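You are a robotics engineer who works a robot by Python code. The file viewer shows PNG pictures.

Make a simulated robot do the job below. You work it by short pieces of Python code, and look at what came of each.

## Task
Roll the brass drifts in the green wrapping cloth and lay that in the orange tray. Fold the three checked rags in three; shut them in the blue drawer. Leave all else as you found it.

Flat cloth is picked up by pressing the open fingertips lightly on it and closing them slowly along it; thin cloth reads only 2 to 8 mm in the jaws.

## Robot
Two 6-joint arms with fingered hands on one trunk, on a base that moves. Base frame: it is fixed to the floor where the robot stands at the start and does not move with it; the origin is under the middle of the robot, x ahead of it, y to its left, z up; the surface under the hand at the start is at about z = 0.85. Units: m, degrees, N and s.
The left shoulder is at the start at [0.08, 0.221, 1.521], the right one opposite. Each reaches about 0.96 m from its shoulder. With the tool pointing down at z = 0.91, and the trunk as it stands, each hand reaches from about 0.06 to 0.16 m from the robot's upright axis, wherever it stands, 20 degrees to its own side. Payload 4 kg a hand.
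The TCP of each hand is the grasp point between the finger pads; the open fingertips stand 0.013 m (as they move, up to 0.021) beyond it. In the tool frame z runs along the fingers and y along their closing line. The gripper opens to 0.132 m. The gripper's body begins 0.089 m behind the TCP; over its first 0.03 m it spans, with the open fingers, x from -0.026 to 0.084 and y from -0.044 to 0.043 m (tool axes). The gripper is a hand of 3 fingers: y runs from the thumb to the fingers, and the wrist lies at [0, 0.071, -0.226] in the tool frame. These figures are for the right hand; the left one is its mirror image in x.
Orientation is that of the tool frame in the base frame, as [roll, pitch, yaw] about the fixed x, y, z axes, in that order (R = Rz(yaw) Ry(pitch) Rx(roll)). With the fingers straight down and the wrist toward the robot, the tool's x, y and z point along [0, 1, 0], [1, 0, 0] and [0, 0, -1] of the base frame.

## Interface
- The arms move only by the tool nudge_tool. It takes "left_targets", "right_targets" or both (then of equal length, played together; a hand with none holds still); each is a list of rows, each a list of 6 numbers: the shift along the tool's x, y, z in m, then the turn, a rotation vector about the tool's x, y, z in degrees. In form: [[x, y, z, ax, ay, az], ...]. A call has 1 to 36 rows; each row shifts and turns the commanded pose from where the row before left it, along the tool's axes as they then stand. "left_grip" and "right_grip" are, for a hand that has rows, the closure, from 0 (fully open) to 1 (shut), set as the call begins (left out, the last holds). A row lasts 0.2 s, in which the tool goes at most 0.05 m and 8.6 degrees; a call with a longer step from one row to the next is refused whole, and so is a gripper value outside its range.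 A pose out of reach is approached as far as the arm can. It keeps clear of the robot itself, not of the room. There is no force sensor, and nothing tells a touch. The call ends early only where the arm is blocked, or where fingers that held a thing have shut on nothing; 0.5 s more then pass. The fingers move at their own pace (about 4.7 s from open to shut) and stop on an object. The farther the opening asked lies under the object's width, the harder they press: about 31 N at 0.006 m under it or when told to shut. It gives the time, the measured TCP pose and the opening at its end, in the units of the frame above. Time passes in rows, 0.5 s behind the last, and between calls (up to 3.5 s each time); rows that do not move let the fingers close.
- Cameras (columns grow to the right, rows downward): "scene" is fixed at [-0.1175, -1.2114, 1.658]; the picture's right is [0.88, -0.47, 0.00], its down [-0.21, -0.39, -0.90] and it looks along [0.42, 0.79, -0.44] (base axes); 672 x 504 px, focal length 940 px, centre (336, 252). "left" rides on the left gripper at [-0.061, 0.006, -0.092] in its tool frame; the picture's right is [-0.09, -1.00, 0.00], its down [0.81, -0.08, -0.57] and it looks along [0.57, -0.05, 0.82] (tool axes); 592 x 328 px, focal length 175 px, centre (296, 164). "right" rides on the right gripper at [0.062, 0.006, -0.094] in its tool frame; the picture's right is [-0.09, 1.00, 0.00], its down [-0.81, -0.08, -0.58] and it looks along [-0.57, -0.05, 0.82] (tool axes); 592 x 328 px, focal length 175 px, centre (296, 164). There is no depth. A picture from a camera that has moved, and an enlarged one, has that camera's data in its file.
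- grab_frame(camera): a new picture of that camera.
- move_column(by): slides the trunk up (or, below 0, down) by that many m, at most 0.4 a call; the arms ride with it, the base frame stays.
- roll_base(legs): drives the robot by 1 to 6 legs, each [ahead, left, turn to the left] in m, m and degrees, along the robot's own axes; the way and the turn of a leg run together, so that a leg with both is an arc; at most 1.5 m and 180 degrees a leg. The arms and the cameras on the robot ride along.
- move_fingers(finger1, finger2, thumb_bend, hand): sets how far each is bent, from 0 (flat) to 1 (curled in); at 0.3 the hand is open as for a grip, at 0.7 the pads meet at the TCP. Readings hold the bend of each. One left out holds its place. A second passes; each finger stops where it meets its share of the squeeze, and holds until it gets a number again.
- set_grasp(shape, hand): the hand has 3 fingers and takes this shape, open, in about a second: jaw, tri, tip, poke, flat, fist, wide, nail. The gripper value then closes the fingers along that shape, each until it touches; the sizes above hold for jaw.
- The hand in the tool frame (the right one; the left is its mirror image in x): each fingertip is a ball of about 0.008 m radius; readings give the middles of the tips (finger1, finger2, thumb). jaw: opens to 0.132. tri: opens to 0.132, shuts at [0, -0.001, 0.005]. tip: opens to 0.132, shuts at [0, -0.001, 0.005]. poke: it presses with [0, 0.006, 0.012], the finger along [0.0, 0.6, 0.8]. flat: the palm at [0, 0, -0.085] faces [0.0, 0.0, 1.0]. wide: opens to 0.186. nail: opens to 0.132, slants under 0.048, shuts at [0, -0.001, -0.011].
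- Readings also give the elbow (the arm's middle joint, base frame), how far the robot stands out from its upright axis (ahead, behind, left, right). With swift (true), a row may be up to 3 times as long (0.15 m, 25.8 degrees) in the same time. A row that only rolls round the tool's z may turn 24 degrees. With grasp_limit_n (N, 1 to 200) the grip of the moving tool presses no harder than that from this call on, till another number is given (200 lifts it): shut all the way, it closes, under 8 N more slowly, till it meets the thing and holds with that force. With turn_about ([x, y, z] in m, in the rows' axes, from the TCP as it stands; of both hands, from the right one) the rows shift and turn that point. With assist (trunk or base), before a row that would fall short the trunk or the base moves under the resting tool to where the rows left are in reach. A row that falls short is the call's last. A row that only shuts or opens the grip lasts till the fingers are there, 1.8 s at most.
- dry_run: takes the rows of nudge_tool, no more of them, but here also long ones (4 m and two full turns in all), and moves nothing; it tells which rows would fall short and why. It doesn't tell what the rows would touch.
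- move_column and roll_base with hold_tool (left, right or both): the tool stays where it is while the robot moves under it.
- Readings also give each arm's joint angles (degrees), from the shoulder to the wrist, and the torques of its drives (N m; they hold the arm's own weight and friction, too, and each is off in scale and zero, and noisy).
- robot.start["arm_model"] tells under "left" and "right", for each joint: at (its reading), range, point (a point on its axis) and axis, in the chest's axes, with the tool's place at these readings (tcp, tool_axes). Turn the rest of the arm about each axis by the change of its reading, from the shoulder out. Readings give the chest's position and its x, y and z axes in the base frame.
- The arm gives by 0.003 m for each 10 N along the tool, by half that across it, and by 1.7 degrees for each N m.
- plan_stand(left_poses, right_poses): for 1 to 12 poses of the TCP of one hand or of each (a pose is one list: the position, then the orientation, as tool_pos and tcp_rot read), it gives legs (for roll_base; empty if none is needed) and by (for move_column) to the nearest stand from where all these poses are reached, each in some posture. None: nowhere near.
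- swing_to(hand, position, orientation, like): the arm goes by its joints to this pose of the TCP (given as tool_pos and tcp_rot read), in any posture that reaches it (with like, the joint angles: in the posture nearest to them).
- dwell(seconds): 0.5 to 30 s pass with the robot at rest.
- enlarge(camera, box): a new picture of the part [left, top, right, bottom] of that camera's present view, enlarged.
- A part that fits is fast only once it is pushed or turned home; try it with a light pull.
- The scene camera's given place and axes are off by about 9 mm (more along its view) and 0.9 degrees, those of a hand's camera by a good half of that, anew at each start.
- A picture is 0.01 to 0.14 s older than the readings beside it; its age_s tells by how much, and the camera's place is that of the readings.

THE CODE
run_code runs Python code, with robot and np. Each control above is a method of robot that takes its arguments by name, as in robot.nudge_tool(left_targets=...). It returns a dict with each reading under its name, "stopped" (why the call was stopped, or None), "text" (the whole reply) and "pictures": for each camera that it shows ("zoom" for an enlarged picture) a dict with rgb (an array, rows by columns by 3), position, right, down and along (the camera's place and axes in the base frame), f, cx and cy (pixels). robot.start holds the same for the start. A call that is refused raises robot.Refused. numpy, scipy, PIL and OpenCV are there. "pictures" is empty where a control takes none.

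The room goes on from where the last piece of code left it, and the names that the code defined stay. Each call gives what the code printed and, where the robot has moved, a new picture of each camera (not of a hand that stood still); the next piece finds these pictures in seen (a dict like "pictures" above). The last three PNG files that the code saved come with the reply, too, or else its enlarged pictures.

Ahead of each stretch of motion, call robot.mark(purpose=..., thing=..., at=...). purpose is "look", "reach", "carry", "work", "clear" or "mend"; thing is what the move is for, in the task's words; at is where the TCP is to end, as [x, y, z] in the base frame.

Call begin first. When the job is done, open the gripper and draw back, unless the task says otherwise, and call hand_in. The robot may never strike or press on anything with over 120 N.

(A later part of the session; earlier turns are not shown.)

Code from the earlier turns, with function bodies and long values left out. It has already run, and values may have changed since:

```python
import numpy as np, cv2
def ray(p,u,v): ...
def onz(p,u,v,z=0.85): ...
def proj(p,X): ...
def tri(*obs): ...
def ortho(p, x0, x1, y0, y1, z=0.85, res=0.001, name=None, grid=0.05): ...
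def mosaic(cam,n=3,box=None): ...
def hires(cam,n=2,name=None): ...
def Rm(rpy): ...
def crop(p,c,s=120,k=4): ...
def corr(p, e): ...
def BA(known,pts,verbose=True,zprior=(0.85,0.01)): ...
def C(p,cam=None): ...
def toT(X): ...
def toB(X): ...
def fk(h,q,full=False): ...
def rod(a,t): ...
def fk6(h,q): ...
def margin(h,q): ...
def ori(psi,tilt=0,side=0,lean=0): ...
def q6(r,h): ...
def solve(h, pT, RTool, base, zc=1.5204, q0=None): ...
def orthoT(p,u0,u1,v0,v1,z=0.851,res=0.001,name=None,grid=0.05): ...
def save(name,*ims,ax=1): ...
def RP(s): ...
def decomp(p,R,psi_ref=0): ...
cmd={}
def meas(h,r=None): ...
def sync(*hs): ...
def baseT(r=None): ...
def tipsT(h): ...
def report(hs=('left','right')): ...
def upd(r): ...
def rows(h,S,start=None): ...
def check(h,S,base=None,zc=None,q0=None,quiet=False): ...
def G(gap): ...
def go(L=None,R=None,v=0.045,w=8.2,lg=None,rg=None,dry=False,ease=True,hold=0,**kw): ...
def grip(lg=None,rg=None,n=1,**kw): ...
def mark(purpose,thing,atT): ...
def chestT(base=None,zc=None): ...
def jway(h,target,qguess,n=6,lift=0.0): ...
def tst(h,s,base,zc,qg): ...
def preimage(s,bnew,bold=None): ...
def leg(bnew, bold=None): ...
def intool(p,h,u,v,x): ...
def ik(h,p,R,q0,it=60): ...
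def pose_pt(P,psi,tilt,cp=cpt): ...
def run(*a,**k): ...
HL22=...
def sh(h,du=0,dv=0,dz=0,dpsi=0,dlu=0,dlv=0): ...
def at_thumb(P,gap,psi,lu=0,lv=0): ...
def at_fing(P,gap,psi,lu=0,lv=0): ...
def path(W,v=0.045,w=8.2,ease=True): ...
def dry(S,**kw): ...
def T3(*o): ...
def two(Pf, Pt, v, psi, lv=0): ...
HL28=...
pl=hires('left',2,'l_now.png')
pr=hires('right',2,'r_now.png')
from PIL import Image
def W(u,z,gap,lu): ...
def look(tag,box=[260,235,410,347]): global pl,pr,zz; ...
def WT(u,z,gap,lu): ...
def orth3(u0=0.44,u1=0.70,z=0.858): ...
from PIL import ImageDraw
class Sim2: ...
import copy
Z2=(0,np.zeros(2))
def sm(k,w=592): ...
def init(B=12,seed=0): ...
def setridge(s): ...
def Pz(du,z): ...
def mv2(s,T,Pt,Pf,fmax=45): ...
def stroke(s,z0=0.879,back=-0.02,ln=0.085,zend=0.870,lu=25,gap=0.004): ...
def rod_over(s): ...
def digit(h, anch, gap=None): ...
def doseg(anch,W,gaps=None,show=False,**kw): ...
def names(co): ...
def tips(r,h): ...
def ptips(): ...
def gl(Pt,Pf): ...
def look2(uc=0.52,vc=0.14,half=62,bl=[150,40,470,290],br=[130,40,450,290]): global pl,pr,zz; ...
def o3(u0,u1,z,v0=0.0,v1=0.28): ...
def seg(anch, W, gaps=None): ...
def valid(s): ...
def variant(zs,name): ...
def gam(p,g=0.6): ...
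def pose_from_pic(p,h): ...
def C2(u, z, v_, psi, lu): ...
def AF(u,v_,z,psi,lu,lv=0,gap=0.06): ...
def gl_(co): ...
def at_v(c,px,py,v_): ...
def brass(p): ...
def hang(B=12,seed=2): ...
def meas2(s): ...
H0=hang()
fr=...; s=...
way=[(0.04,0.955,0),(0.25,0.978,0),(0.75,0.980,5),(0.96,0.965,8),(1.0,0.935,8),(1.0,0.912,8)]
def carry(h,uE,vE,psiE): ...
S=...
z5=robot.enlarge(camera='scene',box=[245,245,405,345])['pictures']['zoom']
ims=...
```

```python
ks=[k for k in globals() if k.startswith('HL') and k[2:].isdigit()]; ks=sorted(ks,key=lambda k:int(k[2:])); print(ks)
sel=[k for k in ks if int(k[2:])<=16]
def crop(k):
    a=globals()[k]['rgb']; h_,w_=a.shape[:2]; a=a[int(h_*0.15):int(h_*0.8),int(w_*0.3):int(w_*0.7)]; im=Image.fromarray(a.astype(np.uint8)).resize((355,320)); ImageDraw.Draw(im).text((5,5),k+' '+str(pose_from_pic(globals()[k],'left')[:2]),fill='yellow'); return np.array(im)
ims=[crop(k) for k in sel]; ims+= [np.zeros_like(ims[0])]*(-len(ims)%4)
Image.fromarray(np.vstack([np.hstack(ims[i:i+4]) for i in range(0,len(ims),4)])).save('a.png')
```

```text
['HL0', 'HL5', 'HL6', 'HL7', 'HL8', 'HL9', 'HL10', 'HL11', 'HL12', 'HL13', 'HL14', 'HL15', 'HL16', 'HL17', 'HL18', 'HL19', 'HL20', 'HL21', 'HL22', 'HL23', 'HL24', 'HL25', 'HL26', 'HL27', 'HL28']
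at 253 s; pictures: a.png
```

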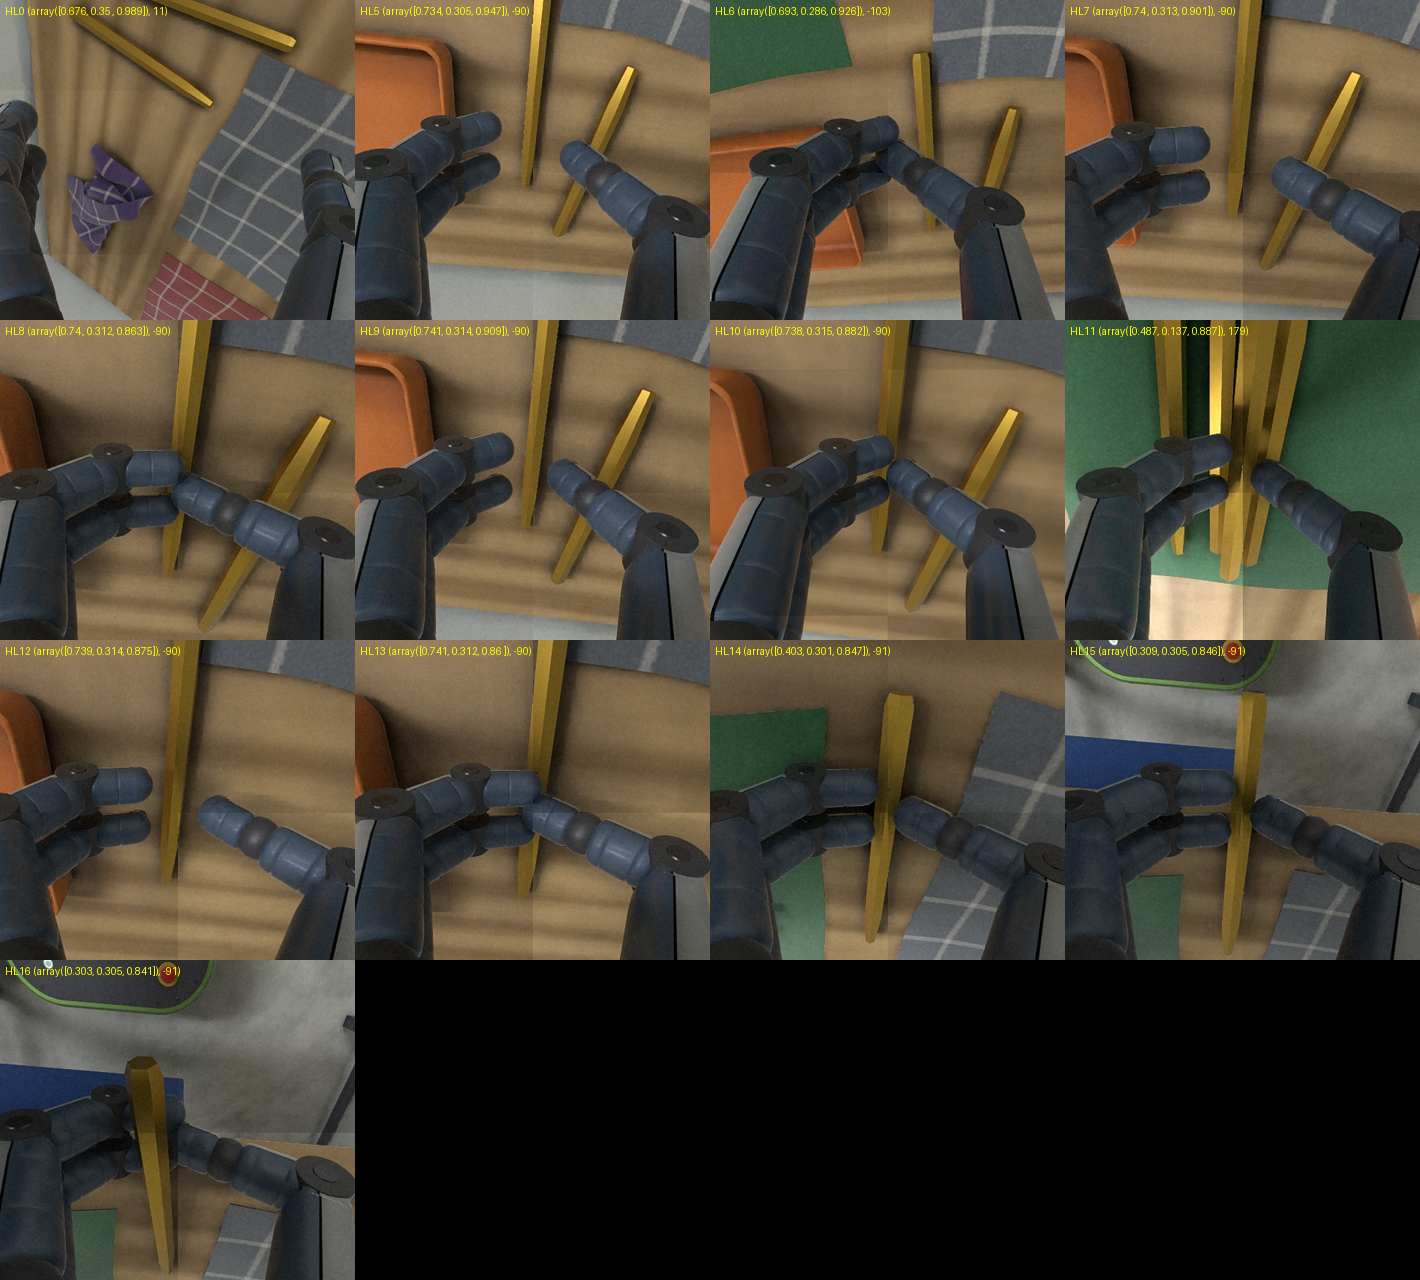

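```python
L=[[0.765,0.150,0.97,-180,6,-6],[0.735,0.185,1.07,-180,8,-6],[0.725,0.194,1.125,-180,12,-6]]
R=[[0.765,0.030,0.97,180,6,6],[0.735,0.065,1.07,180,8,6],[0.725,0.074,1.125,180,12,6]]
S=path({'left':L,'right':R},v=0.03)
if dry(S):
    mark('mend','green wrapping cloth (lift it to lay it out again)',[0.725,0.134,1.125])
    run(S); report(); look('d1',[330,90,570,300])
```

```text
left n 9 margins [29, 25, 22, 19, 17, 15, 14, 14, 13] qend [ -19.    9.  107.  -12.  -65. -159.] max dq [1. 2. 8. 4. 6. 5.] elbow/wrist max u,v [0.37 0.32 0.68 0.22]
right n 9 margins [8, 8, 8, 10, 11, 12, 13, 13, 13] qend [ -19.    9.  106.  -12.  -65. -159.] max dq [2. 1. 7. 1. 7. 1.] elbow/wrist max u,v [ 0.35 -0.06  0.68  0.05]
every row is in reach
t 254.9 stopped: None base [ 0.1306  0.1338 -0.4   ] chest z 1.5805
left meas [   0.7244    0.1961    1.1259 -179.8529   12.0697   -6.1145] err mm [-0.6  2.1  0.9] gap 0.006 tipz [1.1208 1.1233 1.1272] q [-19.6, 8.7, 0.0, 107.4, -12.4, -65.0, -158.2] tq [2.69, 12.57, 0.26, 7.89, -1.02, 0.47, -0.29]
right meas [  0.7257   0.0735   1.1246 180.1637  11.8371   6.1778] err mm [ 0.7 -0.5 -0.4] gap 0.0066 tipz [1.1185 1.1211 1.1253] q [-18.5, 8.5, 0.0, 107.5, -11.4, -64.9, -159.3] tq [3.16, 16.8, 0.17, 7.73, -1.07, 0.26, -0.32]
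at 255 s; pictures: scene, right, left, l_d1.png, r_d1.png, s_d1.png
```

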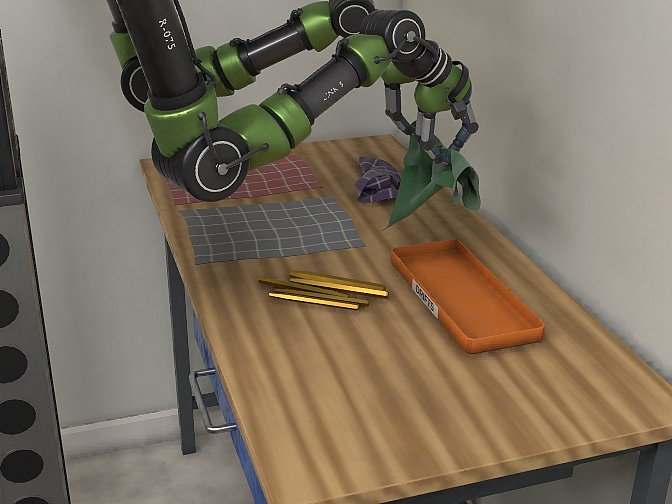

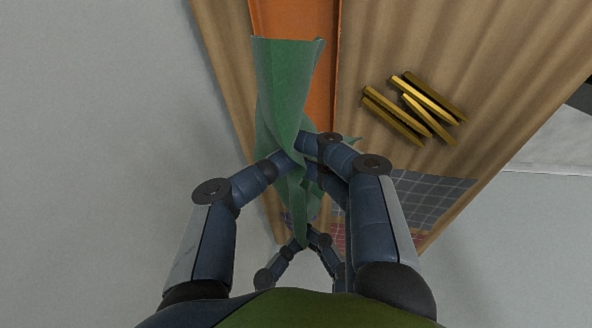

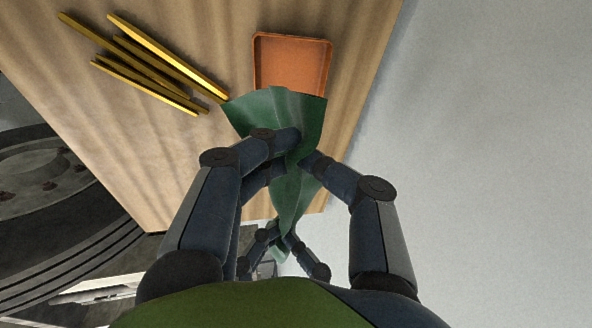

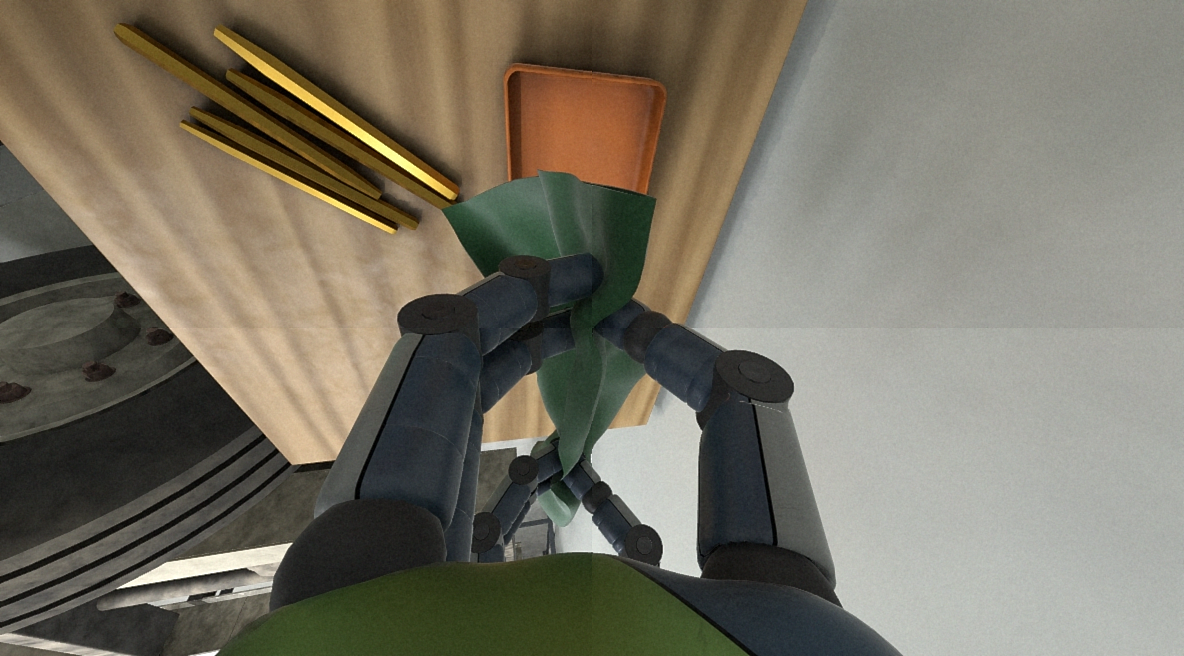

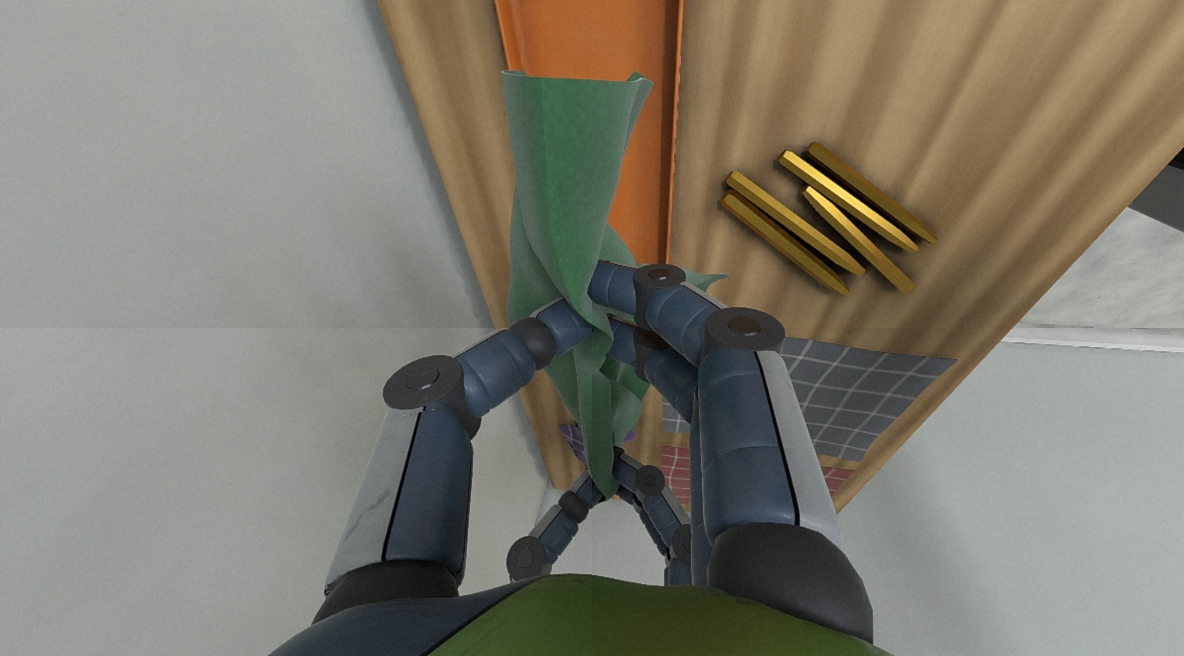

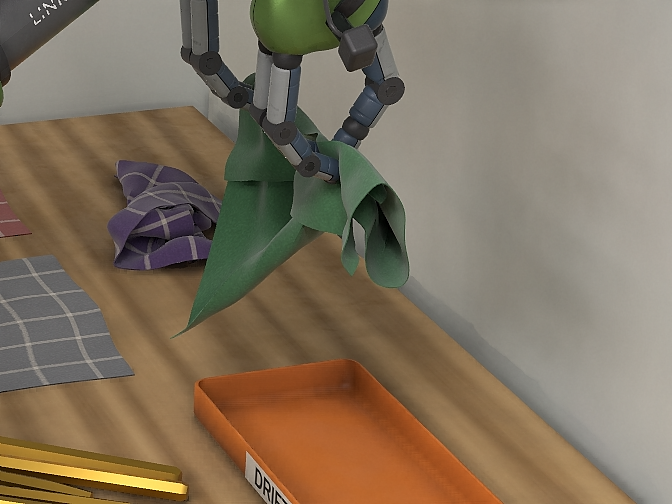

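```python
cl=C(pl,'left')
for px in [(70,335),(240,330),(150,520),(260,440),(200,280)]:
    a=toT(np.array(cl['position'])); b=toT(onz(cl,*px,a[2]-0.1)); print(px,np.round((b-a)/np.linalg.norm(b-a),2),np.round(toT(onz(cl,*px,0.0)),2))
ims=[sm(k,700) for k in ['HL28','HL0']]; Image.fromarray(np.hstack(ims)).save('a.png')
print(np.round(toT(np.array(HL28['position'])),3),np.round(toT(np.array(pl['position'])),3))
print(leg([0.04,-0.065,0.0]))
```

```text
(70, 335) [-0.69 -0.46 -0.56] [-0.8  -0.73  0.  ]
(240, 330) [-0.54 -0.54 -0.65] [-0.31 -0.74  0.  ]
(150, 520) [-0.61 -0.7  -0.36] [-1.38 -2.11  0.  ]
(260, 440) [-0.51 -0.7  -0.5 ] [-0.56 -1.45  0.  ]
(200, 280) [-0.57 -0.44 -0.69] [-0.32 -0.51  0.  ]
[0.557 0.276 0.983] [0.701 0.267 1.208]
[-0.08990190809613662, -0.1991559006815957, 0.40000000000000036]
at 255 s; pictures: a.png
```

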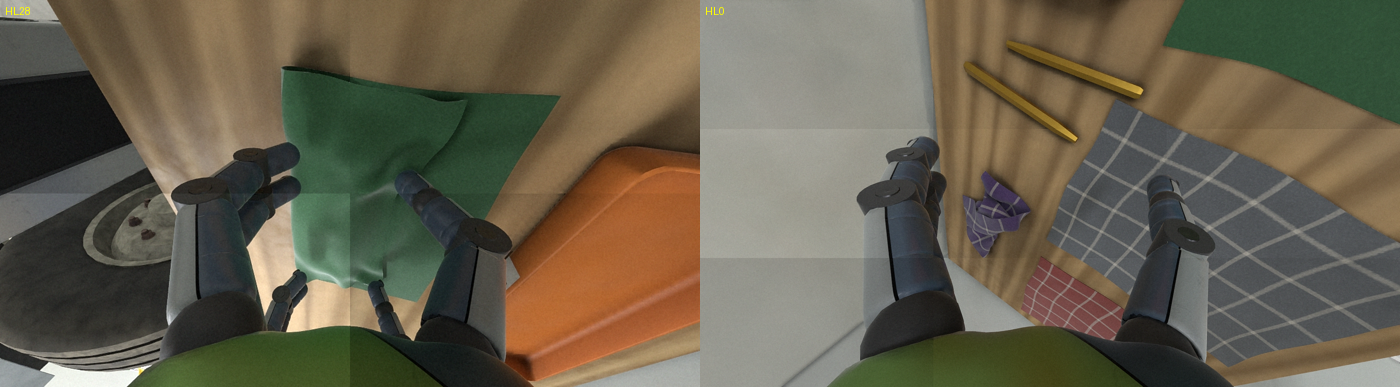

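```python
def dirT(c,px):
    a=toT(np.array(c['position'])); b=toT(onz(c,*px,a[2]-0.1)); return np.round((b-a)/np.linalg.norm(b-a),3)
c28_=C(HL28,'left')
print('bolts',dirT(c28_,(245,392)),dirT(c28_,(232,378)),dirT(c28_,(252,352)),'|',dirT(cl,(10,392)),dirT(cl,(97,370)),dirT(cl,(155,337)),dirT(cl,(127,298)))
print('tread',dirT(c28_,(130,565)),dirT(cl,(150,520)))
print('edge top',dirT(c28_,(200,292)),dirT(cl,(50,255)))
```

```text
bolts [-0.732 -0.582 -0.353] [-0.751 -0.554 -0.36 ] [-0.744 -0.527 -0.411] | [-0.724 -0.495 -0.48 ] [-0.672 -0.514 -0.534] [-0.625 -0.502 -0.598] [-0.644 -0.437 -0.628]
tread [-0.716 -0.693 -0.084] [-0.612 -0.704 -0.361]
edge top [-0.806 -0.406 -0.431] [-0.69  -0.355 -0.631]
at 255 s; pictures: none, as the robot has not moved
```

```python
def wide(c,z,u0=-1.2,u1=0.4,v0=-1.2,v1=0.4): return np.array(orthoT(c,u0,u1,v0,v1,z=z,res=0.004,grid=0.2))
cams=[C(HL22,'left'),c28_,cl]
print([np.round(toT(np.array(c['position'])),2) for c in cams])
Image.fromarray(np.clip(np.vstack([np.hstack([wide(c,z_) for c in cams]) for z_ in (0.25,0.45)])*1.6,0,255).astype(np.uint8)).save('a.png')
```

```text
[array([0.39, 0.32, 0.99]), array([0.56, 0.28, 1.  ]), array([0.7 , 0.28, 1.22])]
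at 255 s; pictures: a.png
```

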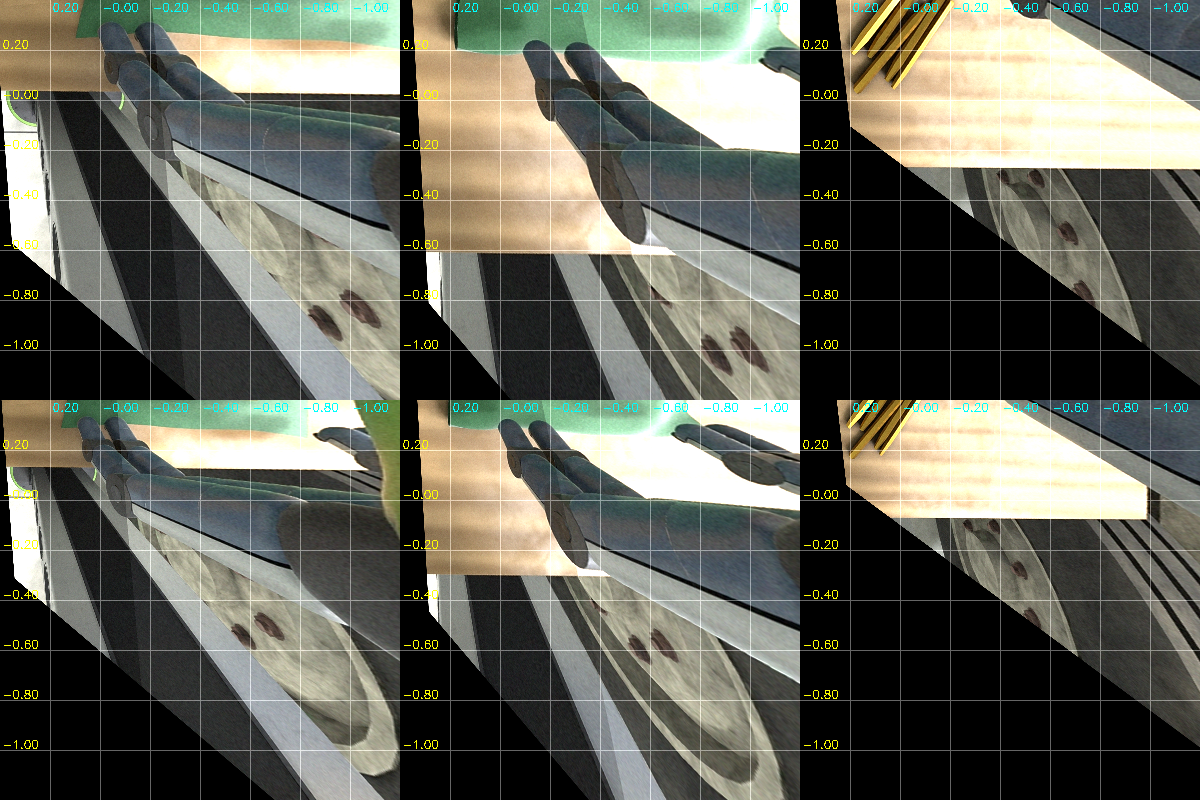

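```python
mark('mend','green wrapping cloth (lay it out again)',[0.50,-0.06,0.87])
upd(robot.roll_base(legs=[leg([0.05,0.0,0.0])])); sync(); report()
def pair(u,z,lu,vc=-0.06,hw=0.06,lv=6): return [u,vc+hw,z,-180,lu,-lv],[u,vc-hw,z,180,lu,lv]
ws=[pair(0.625,1.07,8,-0.04),pair(0.56,0.99,4),pair(0.48,0.945,0),pair(0.445,0.925,0),pair(0.46,0.895,0),pair(0.49,0.872,0)]
S=path({'left':[w[0] for w in ws],'right':[w[1] for w in ws]},v=[0.035,0.035,0.03,0.02,0.015,0.015])
if dry(S):
    run(S); report(); look('d2',[270,255,450,390])
```

```text
t 257.4 stopped: None base [ 0.0555 -0.0042  0.6   ] chest z 1.5805
left meas [   0.6455    0.0609    1.1254 -179.6583   11.9908   -6.0733] err mm [0. 0. 0.] gap 0.006 tipz [1.1203 1.1228 1.1267] q [-19.6, 8.7, 0.0, 107.3, -12.5, -65.1, -158.2] tq [2.96, 12.56, 0.1, 8.41, -0.89, 0.54, -0.33]
right meas [  0.6474  -0.0618   1.1243 180.469   11.7044   6.2392] err mm [0. 0. 0.] gap 0.0066 tipz [1.1182 1.1208 1.125 ] q [-18.5, 8.5, 0.0, 107.4, -11.4, -64.9, -159.3] tq [2.51, 15.57, -0.16, 7.08, -1.33, 0.1, -0.29]
left n 17 margins [15, 18, 21, 23, 26, 29, 31, 33, 35, 38, 41, 42, 42, 42, 42, 41, 41] qend [ -35.   -3.   82.  -25.  -44. -131.] max dq [3. 3. 3. 2. 2. 3.] elbow/wrist max u,v [0.22 0.24 0.53 0.07]
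right n 17 margins [12, 10, 9, 9, 9, 9, 10, 11, 13, 15, 17, 17, 17, 17, 16, 16, 15] qend [ -15.  -11.   89.   -9.  -39. -157.] max dq [2. 3. 3. 2. 3. 2.] elbow/wrist max u,v [ 0.22 -0.2   0.54 -0.1 ]
every row is in reach
t 261.5 stopped: None base [ 0.0555 -0.0039  0.6   ] chest z 1.5805
left meas [   0.4894   -0.0004    0.8732 -179.8052   -0.0792   -6.0003] err mm [-0.6 -0.4  1.2] gap 0.0058 tipz [0.869  0.8714 0.8733] q [-35.0, -2.7, 0.0, 81.0, -25.5, -44.4, -130.0] tq [1.22, 7.79, 0.06, 6.88, -0.48, 0.39, -0.11]
right meas [  0.4895  -0.1199   0.8731 179.7895   0.2213   5.9992] err mm [-0.5  0.1  1.1] gap 0.0065 tipz [0.8681 0.8709 0.8731] q [-15.1, -10.9, 0.0, 89.1, -9.0, -38.2, -157.1] tq [0.11, 8.04, -1.1, 6.47, -0.5, 0.45, -0.08]
at 261 s; pictures: scene, right, left, l_d2.png, r_d2.png, s_d2.png
```

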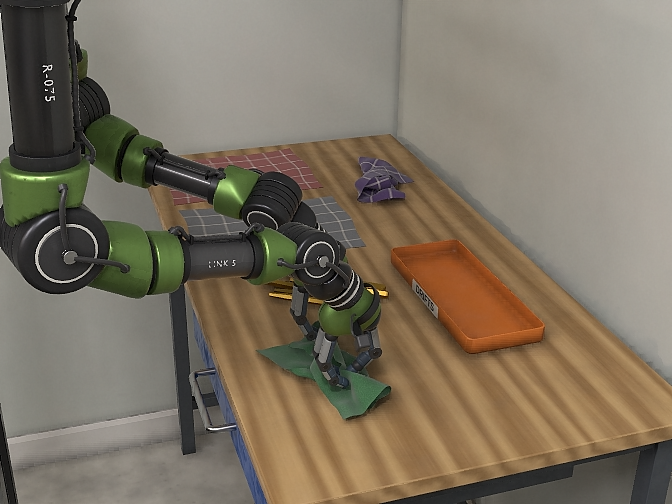

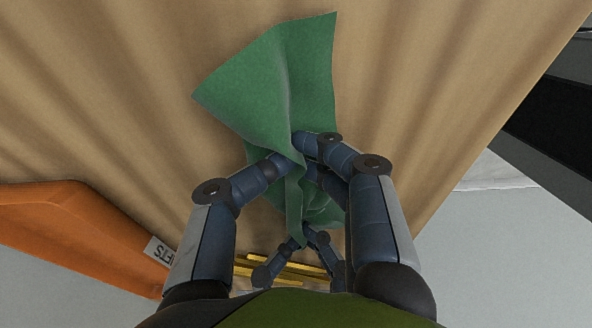

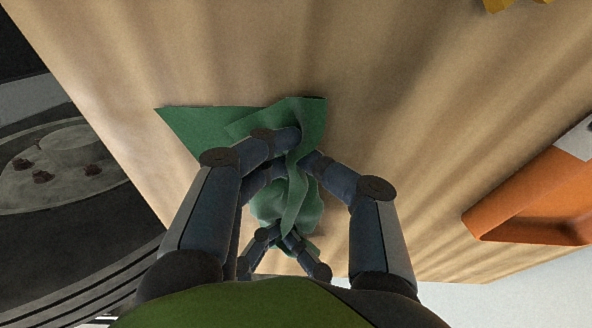

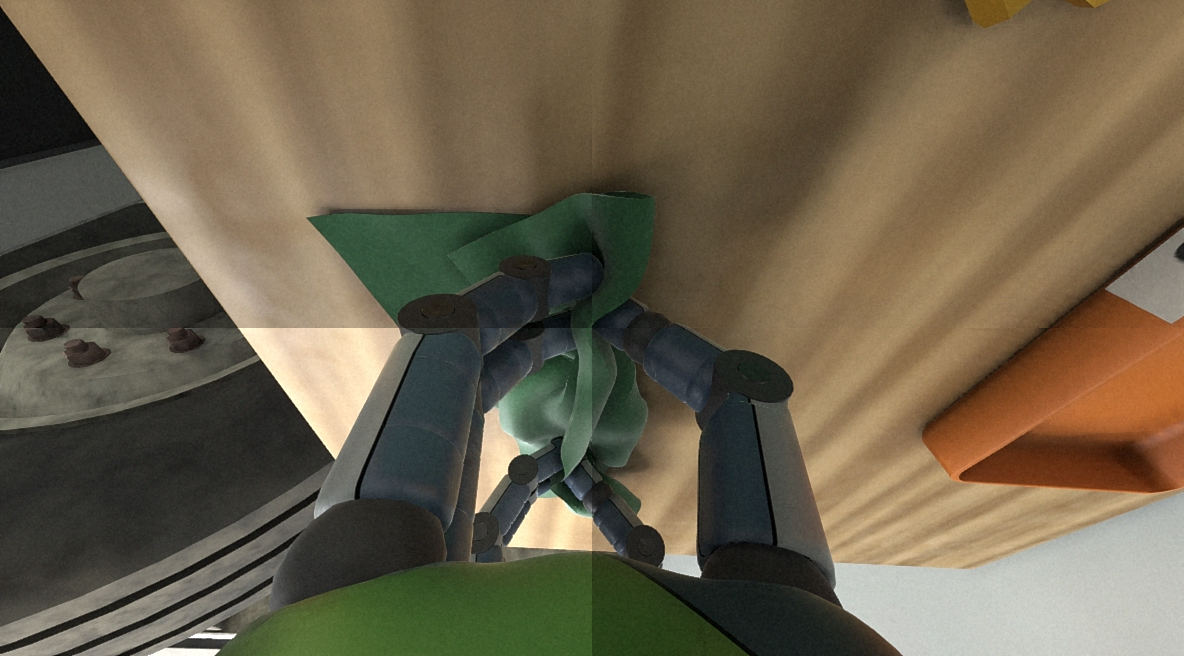

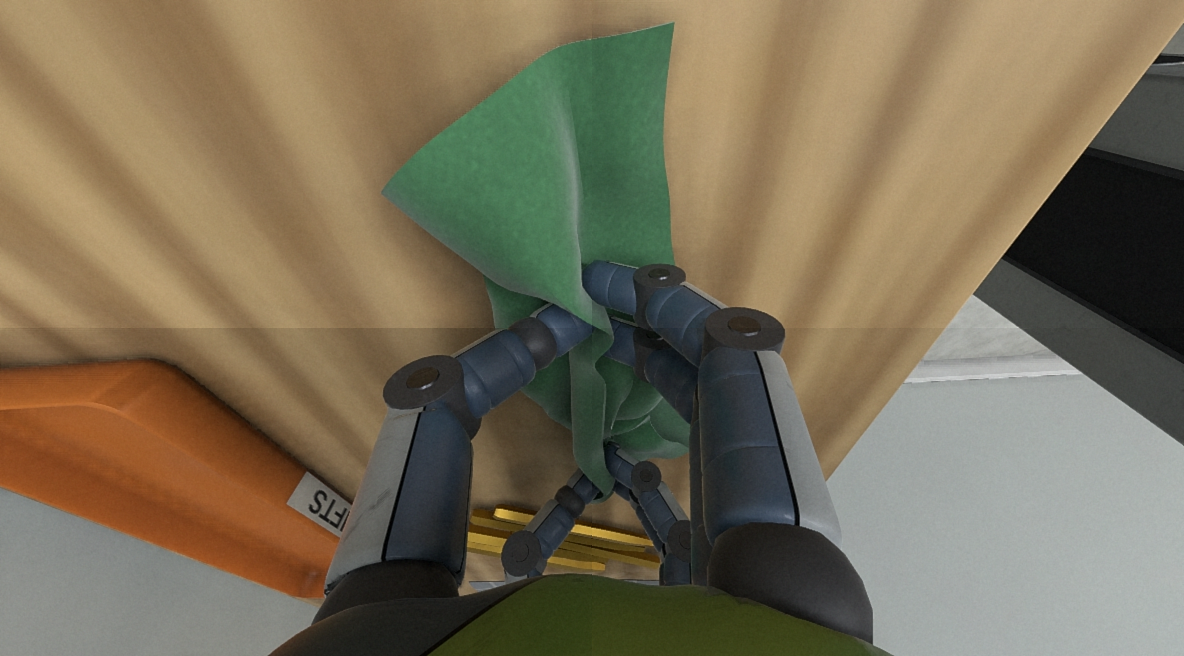

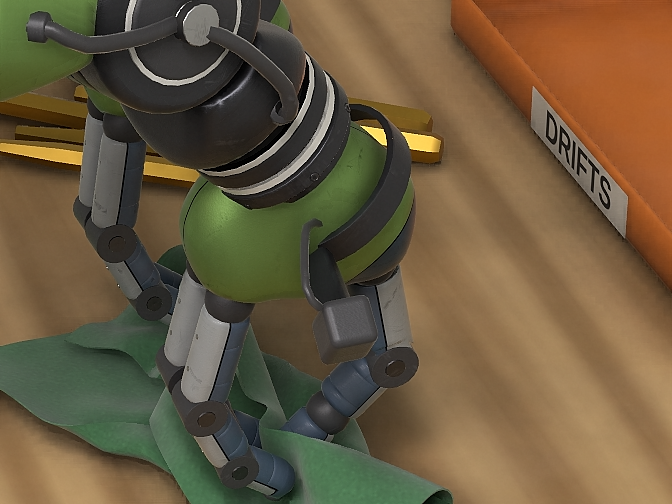

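```python
L=[[0.49,0.0,0.874,-180,0,-6],[0.488,0.002,0.885,-180,0,-5],[0.47,0.02,0.925,-180,0,0]]
R=[[0.49,-0.12,0.874,180,0,6],[0.488,-0.122,0.885,180,0,5],[0.475,-0.16,0.925,180,0,0]]
S=path({'left':L,'right':R},v=[0.001,0.005,0.02])
if dry(S):
    run(S,lg=G(0.029),rg=G(0.029)); report(); pl=hires('left',2); pr=hires('right',2); zz=robot.enlarge(camera='scene',box=[245,310,405,430])['pictures']['zoom']
    ims=[np.array(orthoT(C(p_,c_),0.35,0.59,-0.24,0.10,z=0.856,res=0.0005,grid=0.02)) for p_,c_ in((pl,'left'),(pr,'right'))]
    Image.fromarray(np.clip(np.hstack(ims)*1.3,0,255).astype(np.uint8)).save('o.png'); Image.fromarray(zz['rgb']).save('v.png')
```

```text
left n 9 margins [41, 41, 41, 40, 40, 39, 39, 38, 37] qend [ -37.   -7.   95.  -27.  -57. -135.] max dq [1. 1. 3. 1. 3. 1.] elbow/wrist max u,v [0.15 0.22 0.42 0.02]
right n 9 margins [15, 15, 15, 15, 15, 15, 13, 11, 10] qend [ -13.  -16.  102.  -12.  -48. -162.] max dq [1. 1. 3. 1. 2. 2.] elbow/wrist max u,v [ 0.11 -0.23  0.42 -0.14]
every row is in reach
t 265.2 stopped: None base [ 0.0555 -0.0039  0.6   ] chest z 1.5805
left meas [   0.4692    0.0198    0.9254 -179.9       0.1       0.0002] err mm [-0.8 -0.2  0.4] gap 0.0292 tipz [0.9207 0.9204 0.9222] q [-37.5, -6.9, 0.0, 94.5, -27.7, -56.9, -133.9] tq [0.79, 7.34, 0.23, 7.75, -0.18, 0.49, -0.04]
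right meas [  0.4734  -0.1602   0.9258 179.9      0.0003   0.2   ] err mm [-1.6 -0.2  0.8] gap 0.0292 tipz [0.9208 0.9208 0.9218] q [-12.4, -15.8, 0.0, 102.5, -11.1, -47.8, -162.4] tq [0.18, 6.12, -0.46, 7.8, -0.12, 0.37, -0.03]
at 265 s; pictures: scene, right, left, o.png, v.png
```

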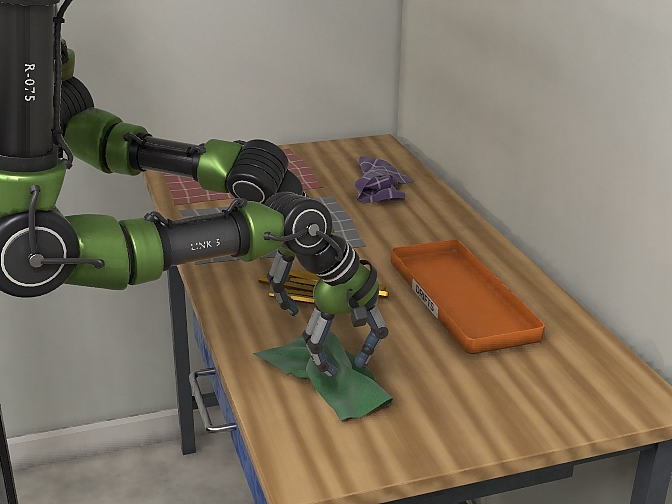

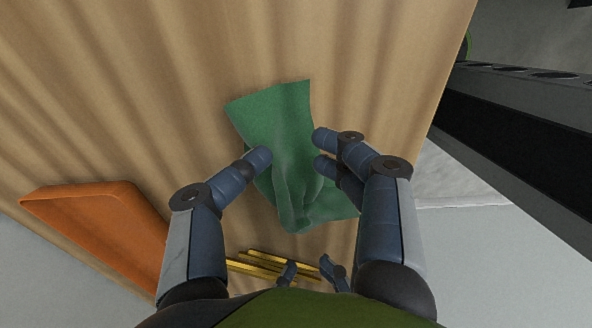

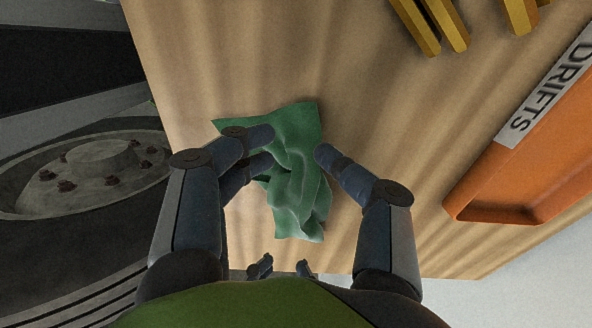

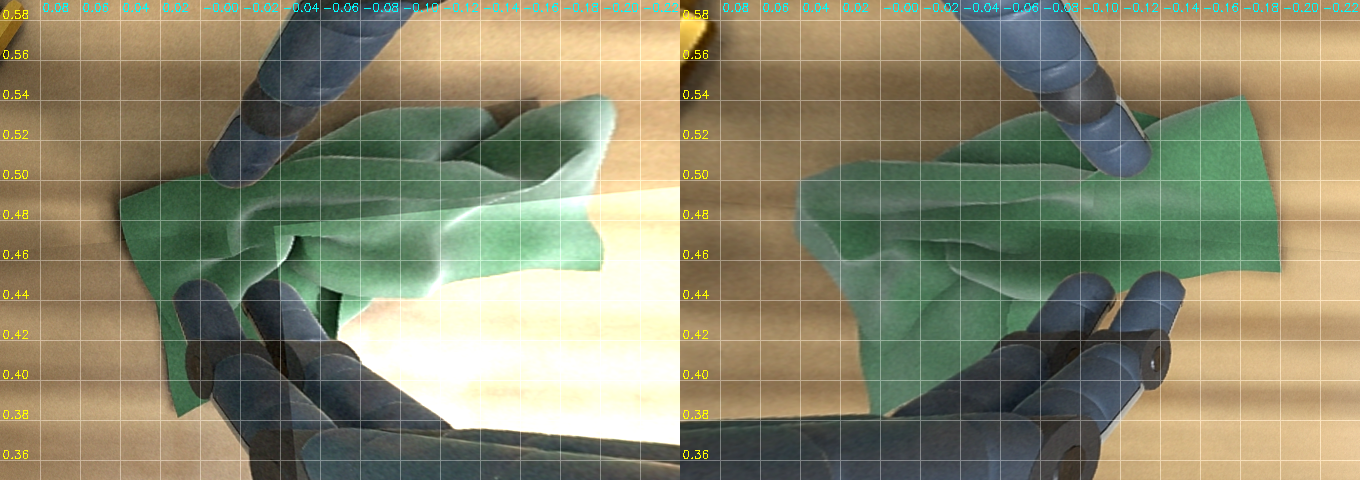

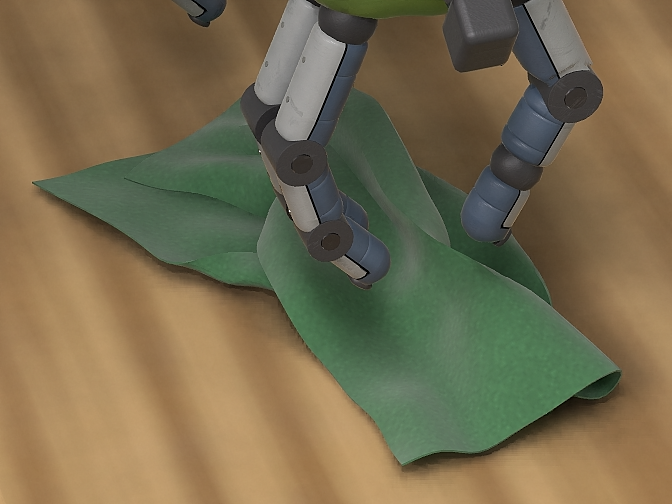

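```python
za=robot.enlarge(camera='right',box=[270,185,370,240])['pictures']['zoom']; zb=robot.enlarge(camera='left',box=[200,90,340,200])['pictures']['zoom']; zc=robot.enlarge(camera='scene',box=[248,325,328,385])['pictures']['zoom']
Image.fromarray(np.hstack([np.vstack([gam(za,0.8),gam(zb,0.7)]),np.pad(gam(zc,0.8),((0,152),(0,0),(0,0)))])).save('v.png')
Image.fromarray(np.clip(np.array(orthoT(C(zc,'scene'),0.36,0.53,-0.12,0.08,z=0.857,res=0.0003,grid=0.02))*1.4,0,255).astype(np.uint8)).save('o.png')
```

```text
at 265 s; pictures: v.png, o.png
```

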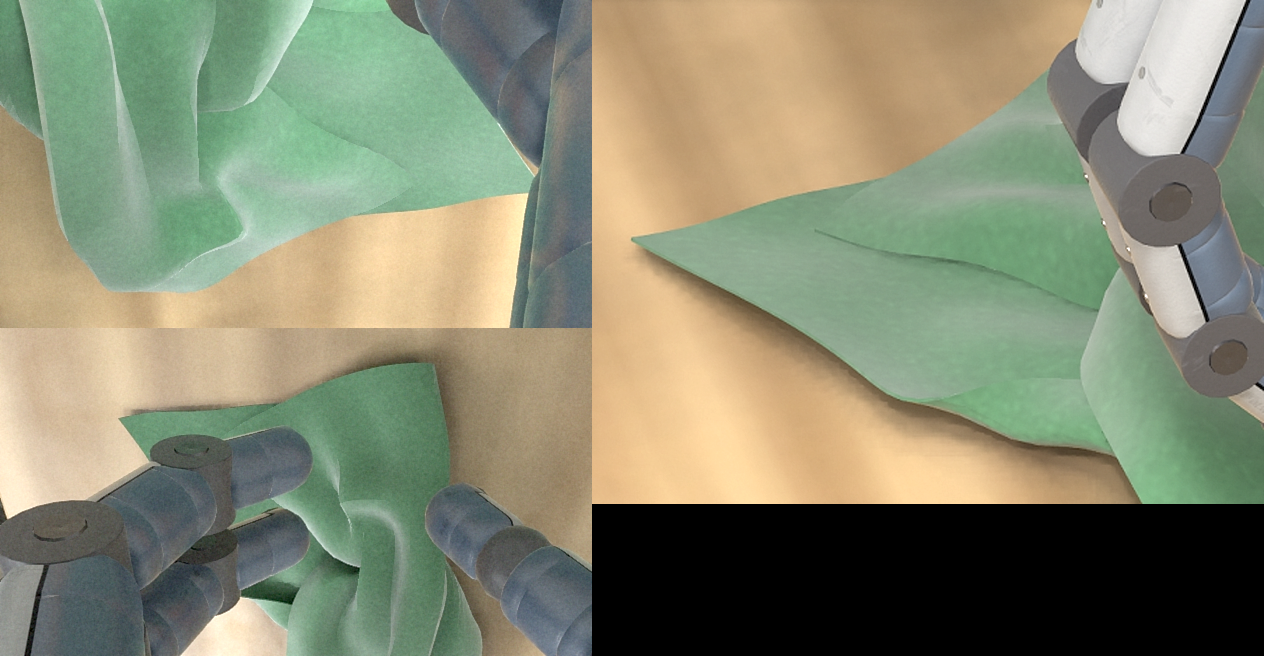

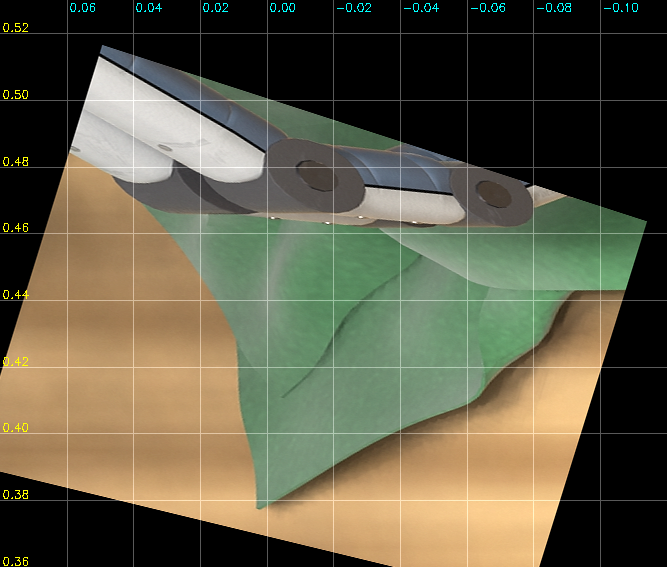

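```python
L=[[0.447,0.0,0.895,-100,0,0],[0.443,-0.004,0.880,-97,0,0],[0.443,-0.004,0.8665,-97,0,0]]
Rw=[0.476,-0.195,0.92,140,0,10]
S=path({'left':L,'right':[Rw,Rw,Rw]},v=[0.012,0.01,0.007],w=15)
if dry(S,swift=True):
    mark('mend','green wrapping cloth (take its left corner)',[0.443,-0.004,0.8665])
    run(S,lg=G(0.021),rg=G(0.029),swift=True); ptips()
    za=robot.enlarge(camera='left',box=[216,90,376,210])['pictures']['zoom']; Image.fromarray(gam(za,0.7)).save('v.png')
```

```text
left n 11 margins [46, 45, 36, 27, 19, 13, 11, 11, 12, 13, 14] qend [ -45.    9.   67.  -31. -101.  -52.] max dq [ 2.  3.  4.  6.  9. 15.] elbow/wrist max u,v [0.2  0.22 0.44 0.01]
right n 11 margins [14, 22, 29, 36, 42, 46, 46, 46, 46, 46, 46] qend [  -6.  -14.  101.  -22.  -60. -124.] max dq [1. 1. 0. 3. 3. 8.] elbow/wrist max u,v [ 0.09 -0.23  0.42 -0.16]
every row is in reach
left fingers [ 0.4404 -0.0227  0.8621] thumb [0.4445 0.0153 0.8632]
right fingers [ 0.456  -0.1798  0.9183] thumb [ 0.4924 -0.2094  0.914 ]
at 268 s; pictures: scene, right, left, v.png
```

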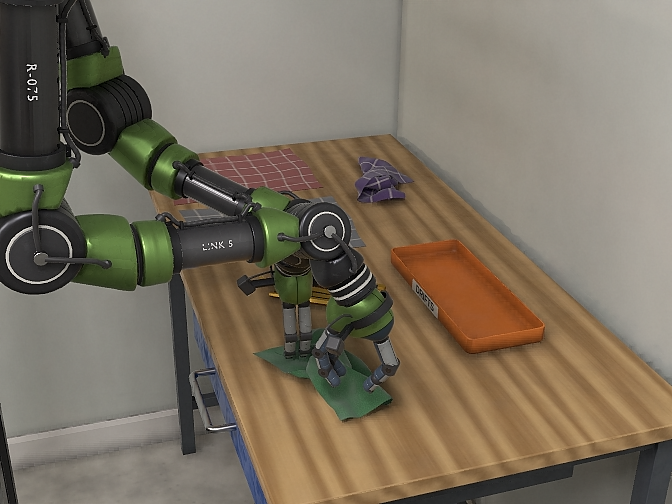

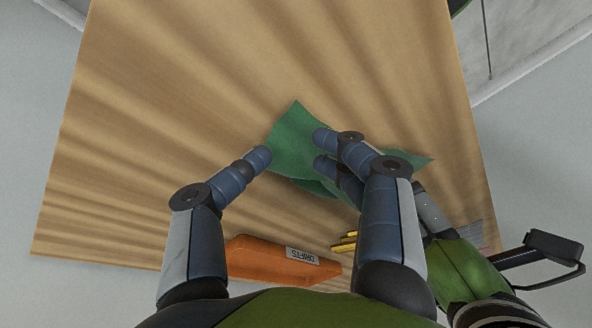

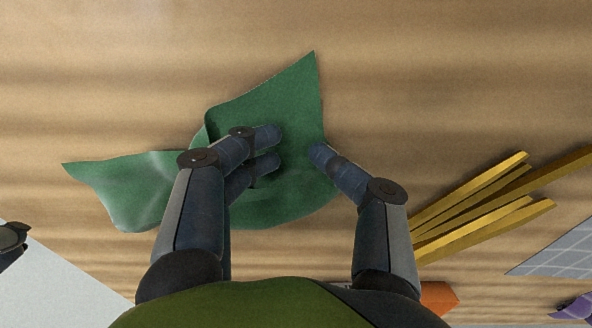

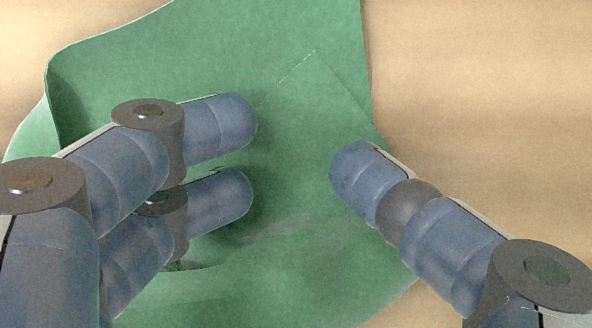

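```python
run({'left':np.array([cmd['left']+np.array([0,0,-0.001,0,0,0])]*5)},lg=1.0,grasp_limit_n=25)
L=[[0.443,-0.002,0.880,-100,0,0],[0.447,0.045,0.895,-135,0,-4],[0.447,0.045,0.895,-135,0,-4]]
R=[cmd['right'].copy(),[0.476,-0.165,0.90,136,0,3],[0.476,-0.157,0.885,135,0,0]]
S=path({'left':L,'right':R},v=[0.008,0.015,0.012])
if dry(S):
    run(S); report(); pl=hires('left',2); pr=hires('right',2); zz=robot.enlarge(camera='scene',box=[245,300,405,430])['pictures']['zoom']
    save('o.png',pl['rgb'][:560,330:900],pr['rgb'][:560,330:900]); Image.fromarray(zz['rgb']).save('v.png')
```

```text
left n 9 margins [14, 13, 15, 20, 25, 31, 37, 37, 37] qend [-39.  -6.  90. -37. -78. -90.] max dq [2. 3. 4. 2. 6. 8.] elbow/wrist max u,v [0.2  0.22 0.43 0.01]
right n 9 margins [46, 46, 46, 47, 48, 50, 49, 47, 47] qend [ -21.   -9.   90.  -39.  -68. -102.] max dq [4. 1. 3. 4. 2. 5.] elbow/wrist max u,v [ 0.12 -0.23  0.43 -0.11]
every row is in reach
t 272.5 stopped: None base [ 0.0556 -0.004   0.6   ] chest z 1.5805
left meas [   0.4463    0.0446    0.8959 -135.0684   -0.1438   -3.9589] err mm [-0.7 -0.4  0.9] gap 0.0 tipz [0.8904 0.8917 0.893 ] q [-38.9, -5.4, 0.0, 88.5, -37.4, -78.4, -89.3] tq [1.14, 6.57, 0.29, 8.09, -0.31, 0.03, -0.08]
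right meas [  0.4745  -0.1571   0.886  135.0001   0.      -0.1414] err mm [-1.5 -0.1  1. ] gap 0.0292 tipz [0.881  0.8809 0.882 ] q [-21.3, -9.0, 0.0, 89.8, -39.7, -68.1, -102.2] tq [1.03, 7.43, -0.38, 7.35, -0.33, 0.11, 0.04]
at 273 s; pictures: scene, right, left, o.png, v.png
```

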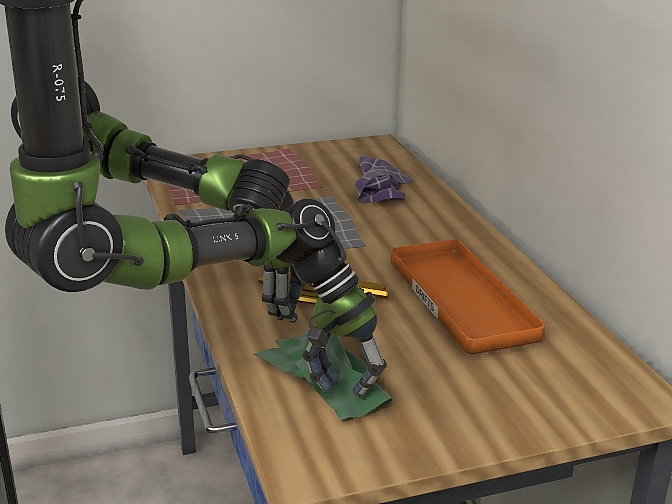

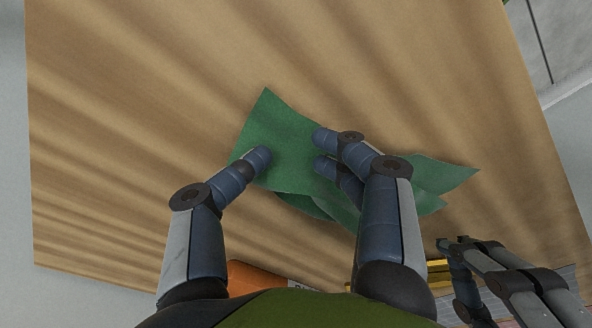

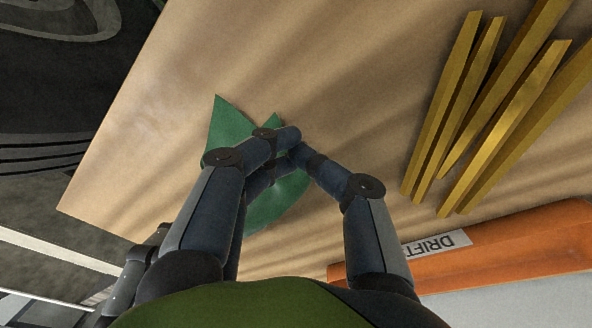

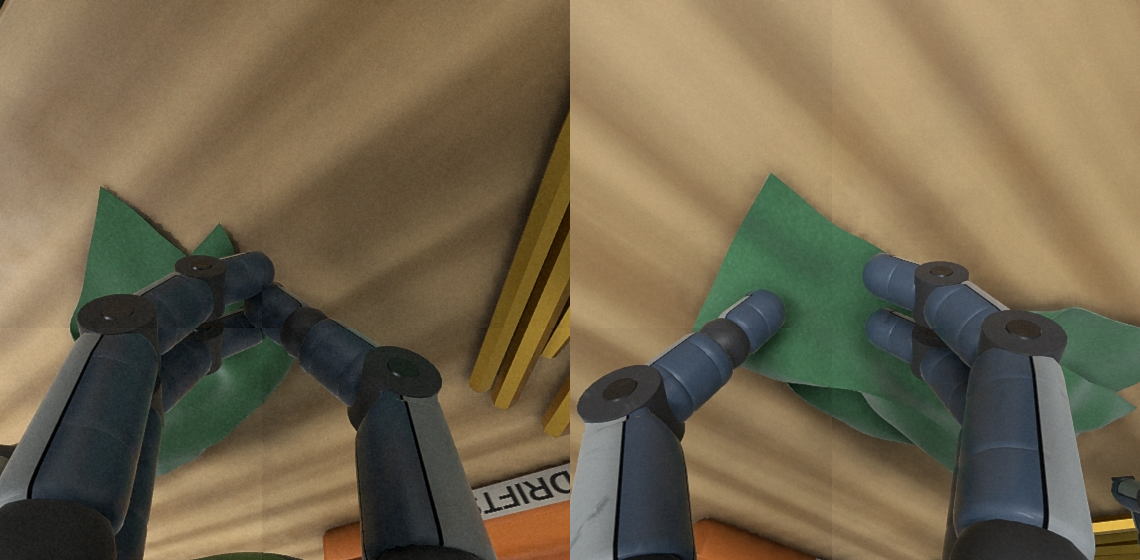

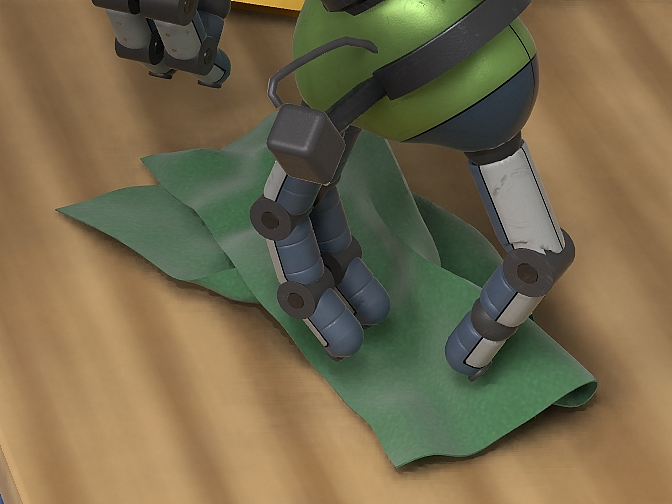

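```python
ims=[np.array(orthoT(C(p_,c_),0.36,0.56,-0.20,0.09,z=0.858,res=0.0006,grid=0.02)) for p_,c_ in((pl,'left'),(pr,'right'),(zz,'scene'))]
Image.fromarray(np.clip(np.hstack(ims)*1.3,0,255).astype(np.uint8)).save('o.png')
print(T3((C(pl,'left'),550,224),(C(zz,'scene'),140,159)),T3((C(pr,'right'),330+771-570,173),(C(zz,'scene'),396,467)))
```

```text
(array([0.4228, 0.0387, 0.85  ]), [0.0005, 0.0005]) (array([ 0.4544, -0.1995,  0.8554]), [0.0002, 0.0002])
at 273 s; pictures: o.png
```

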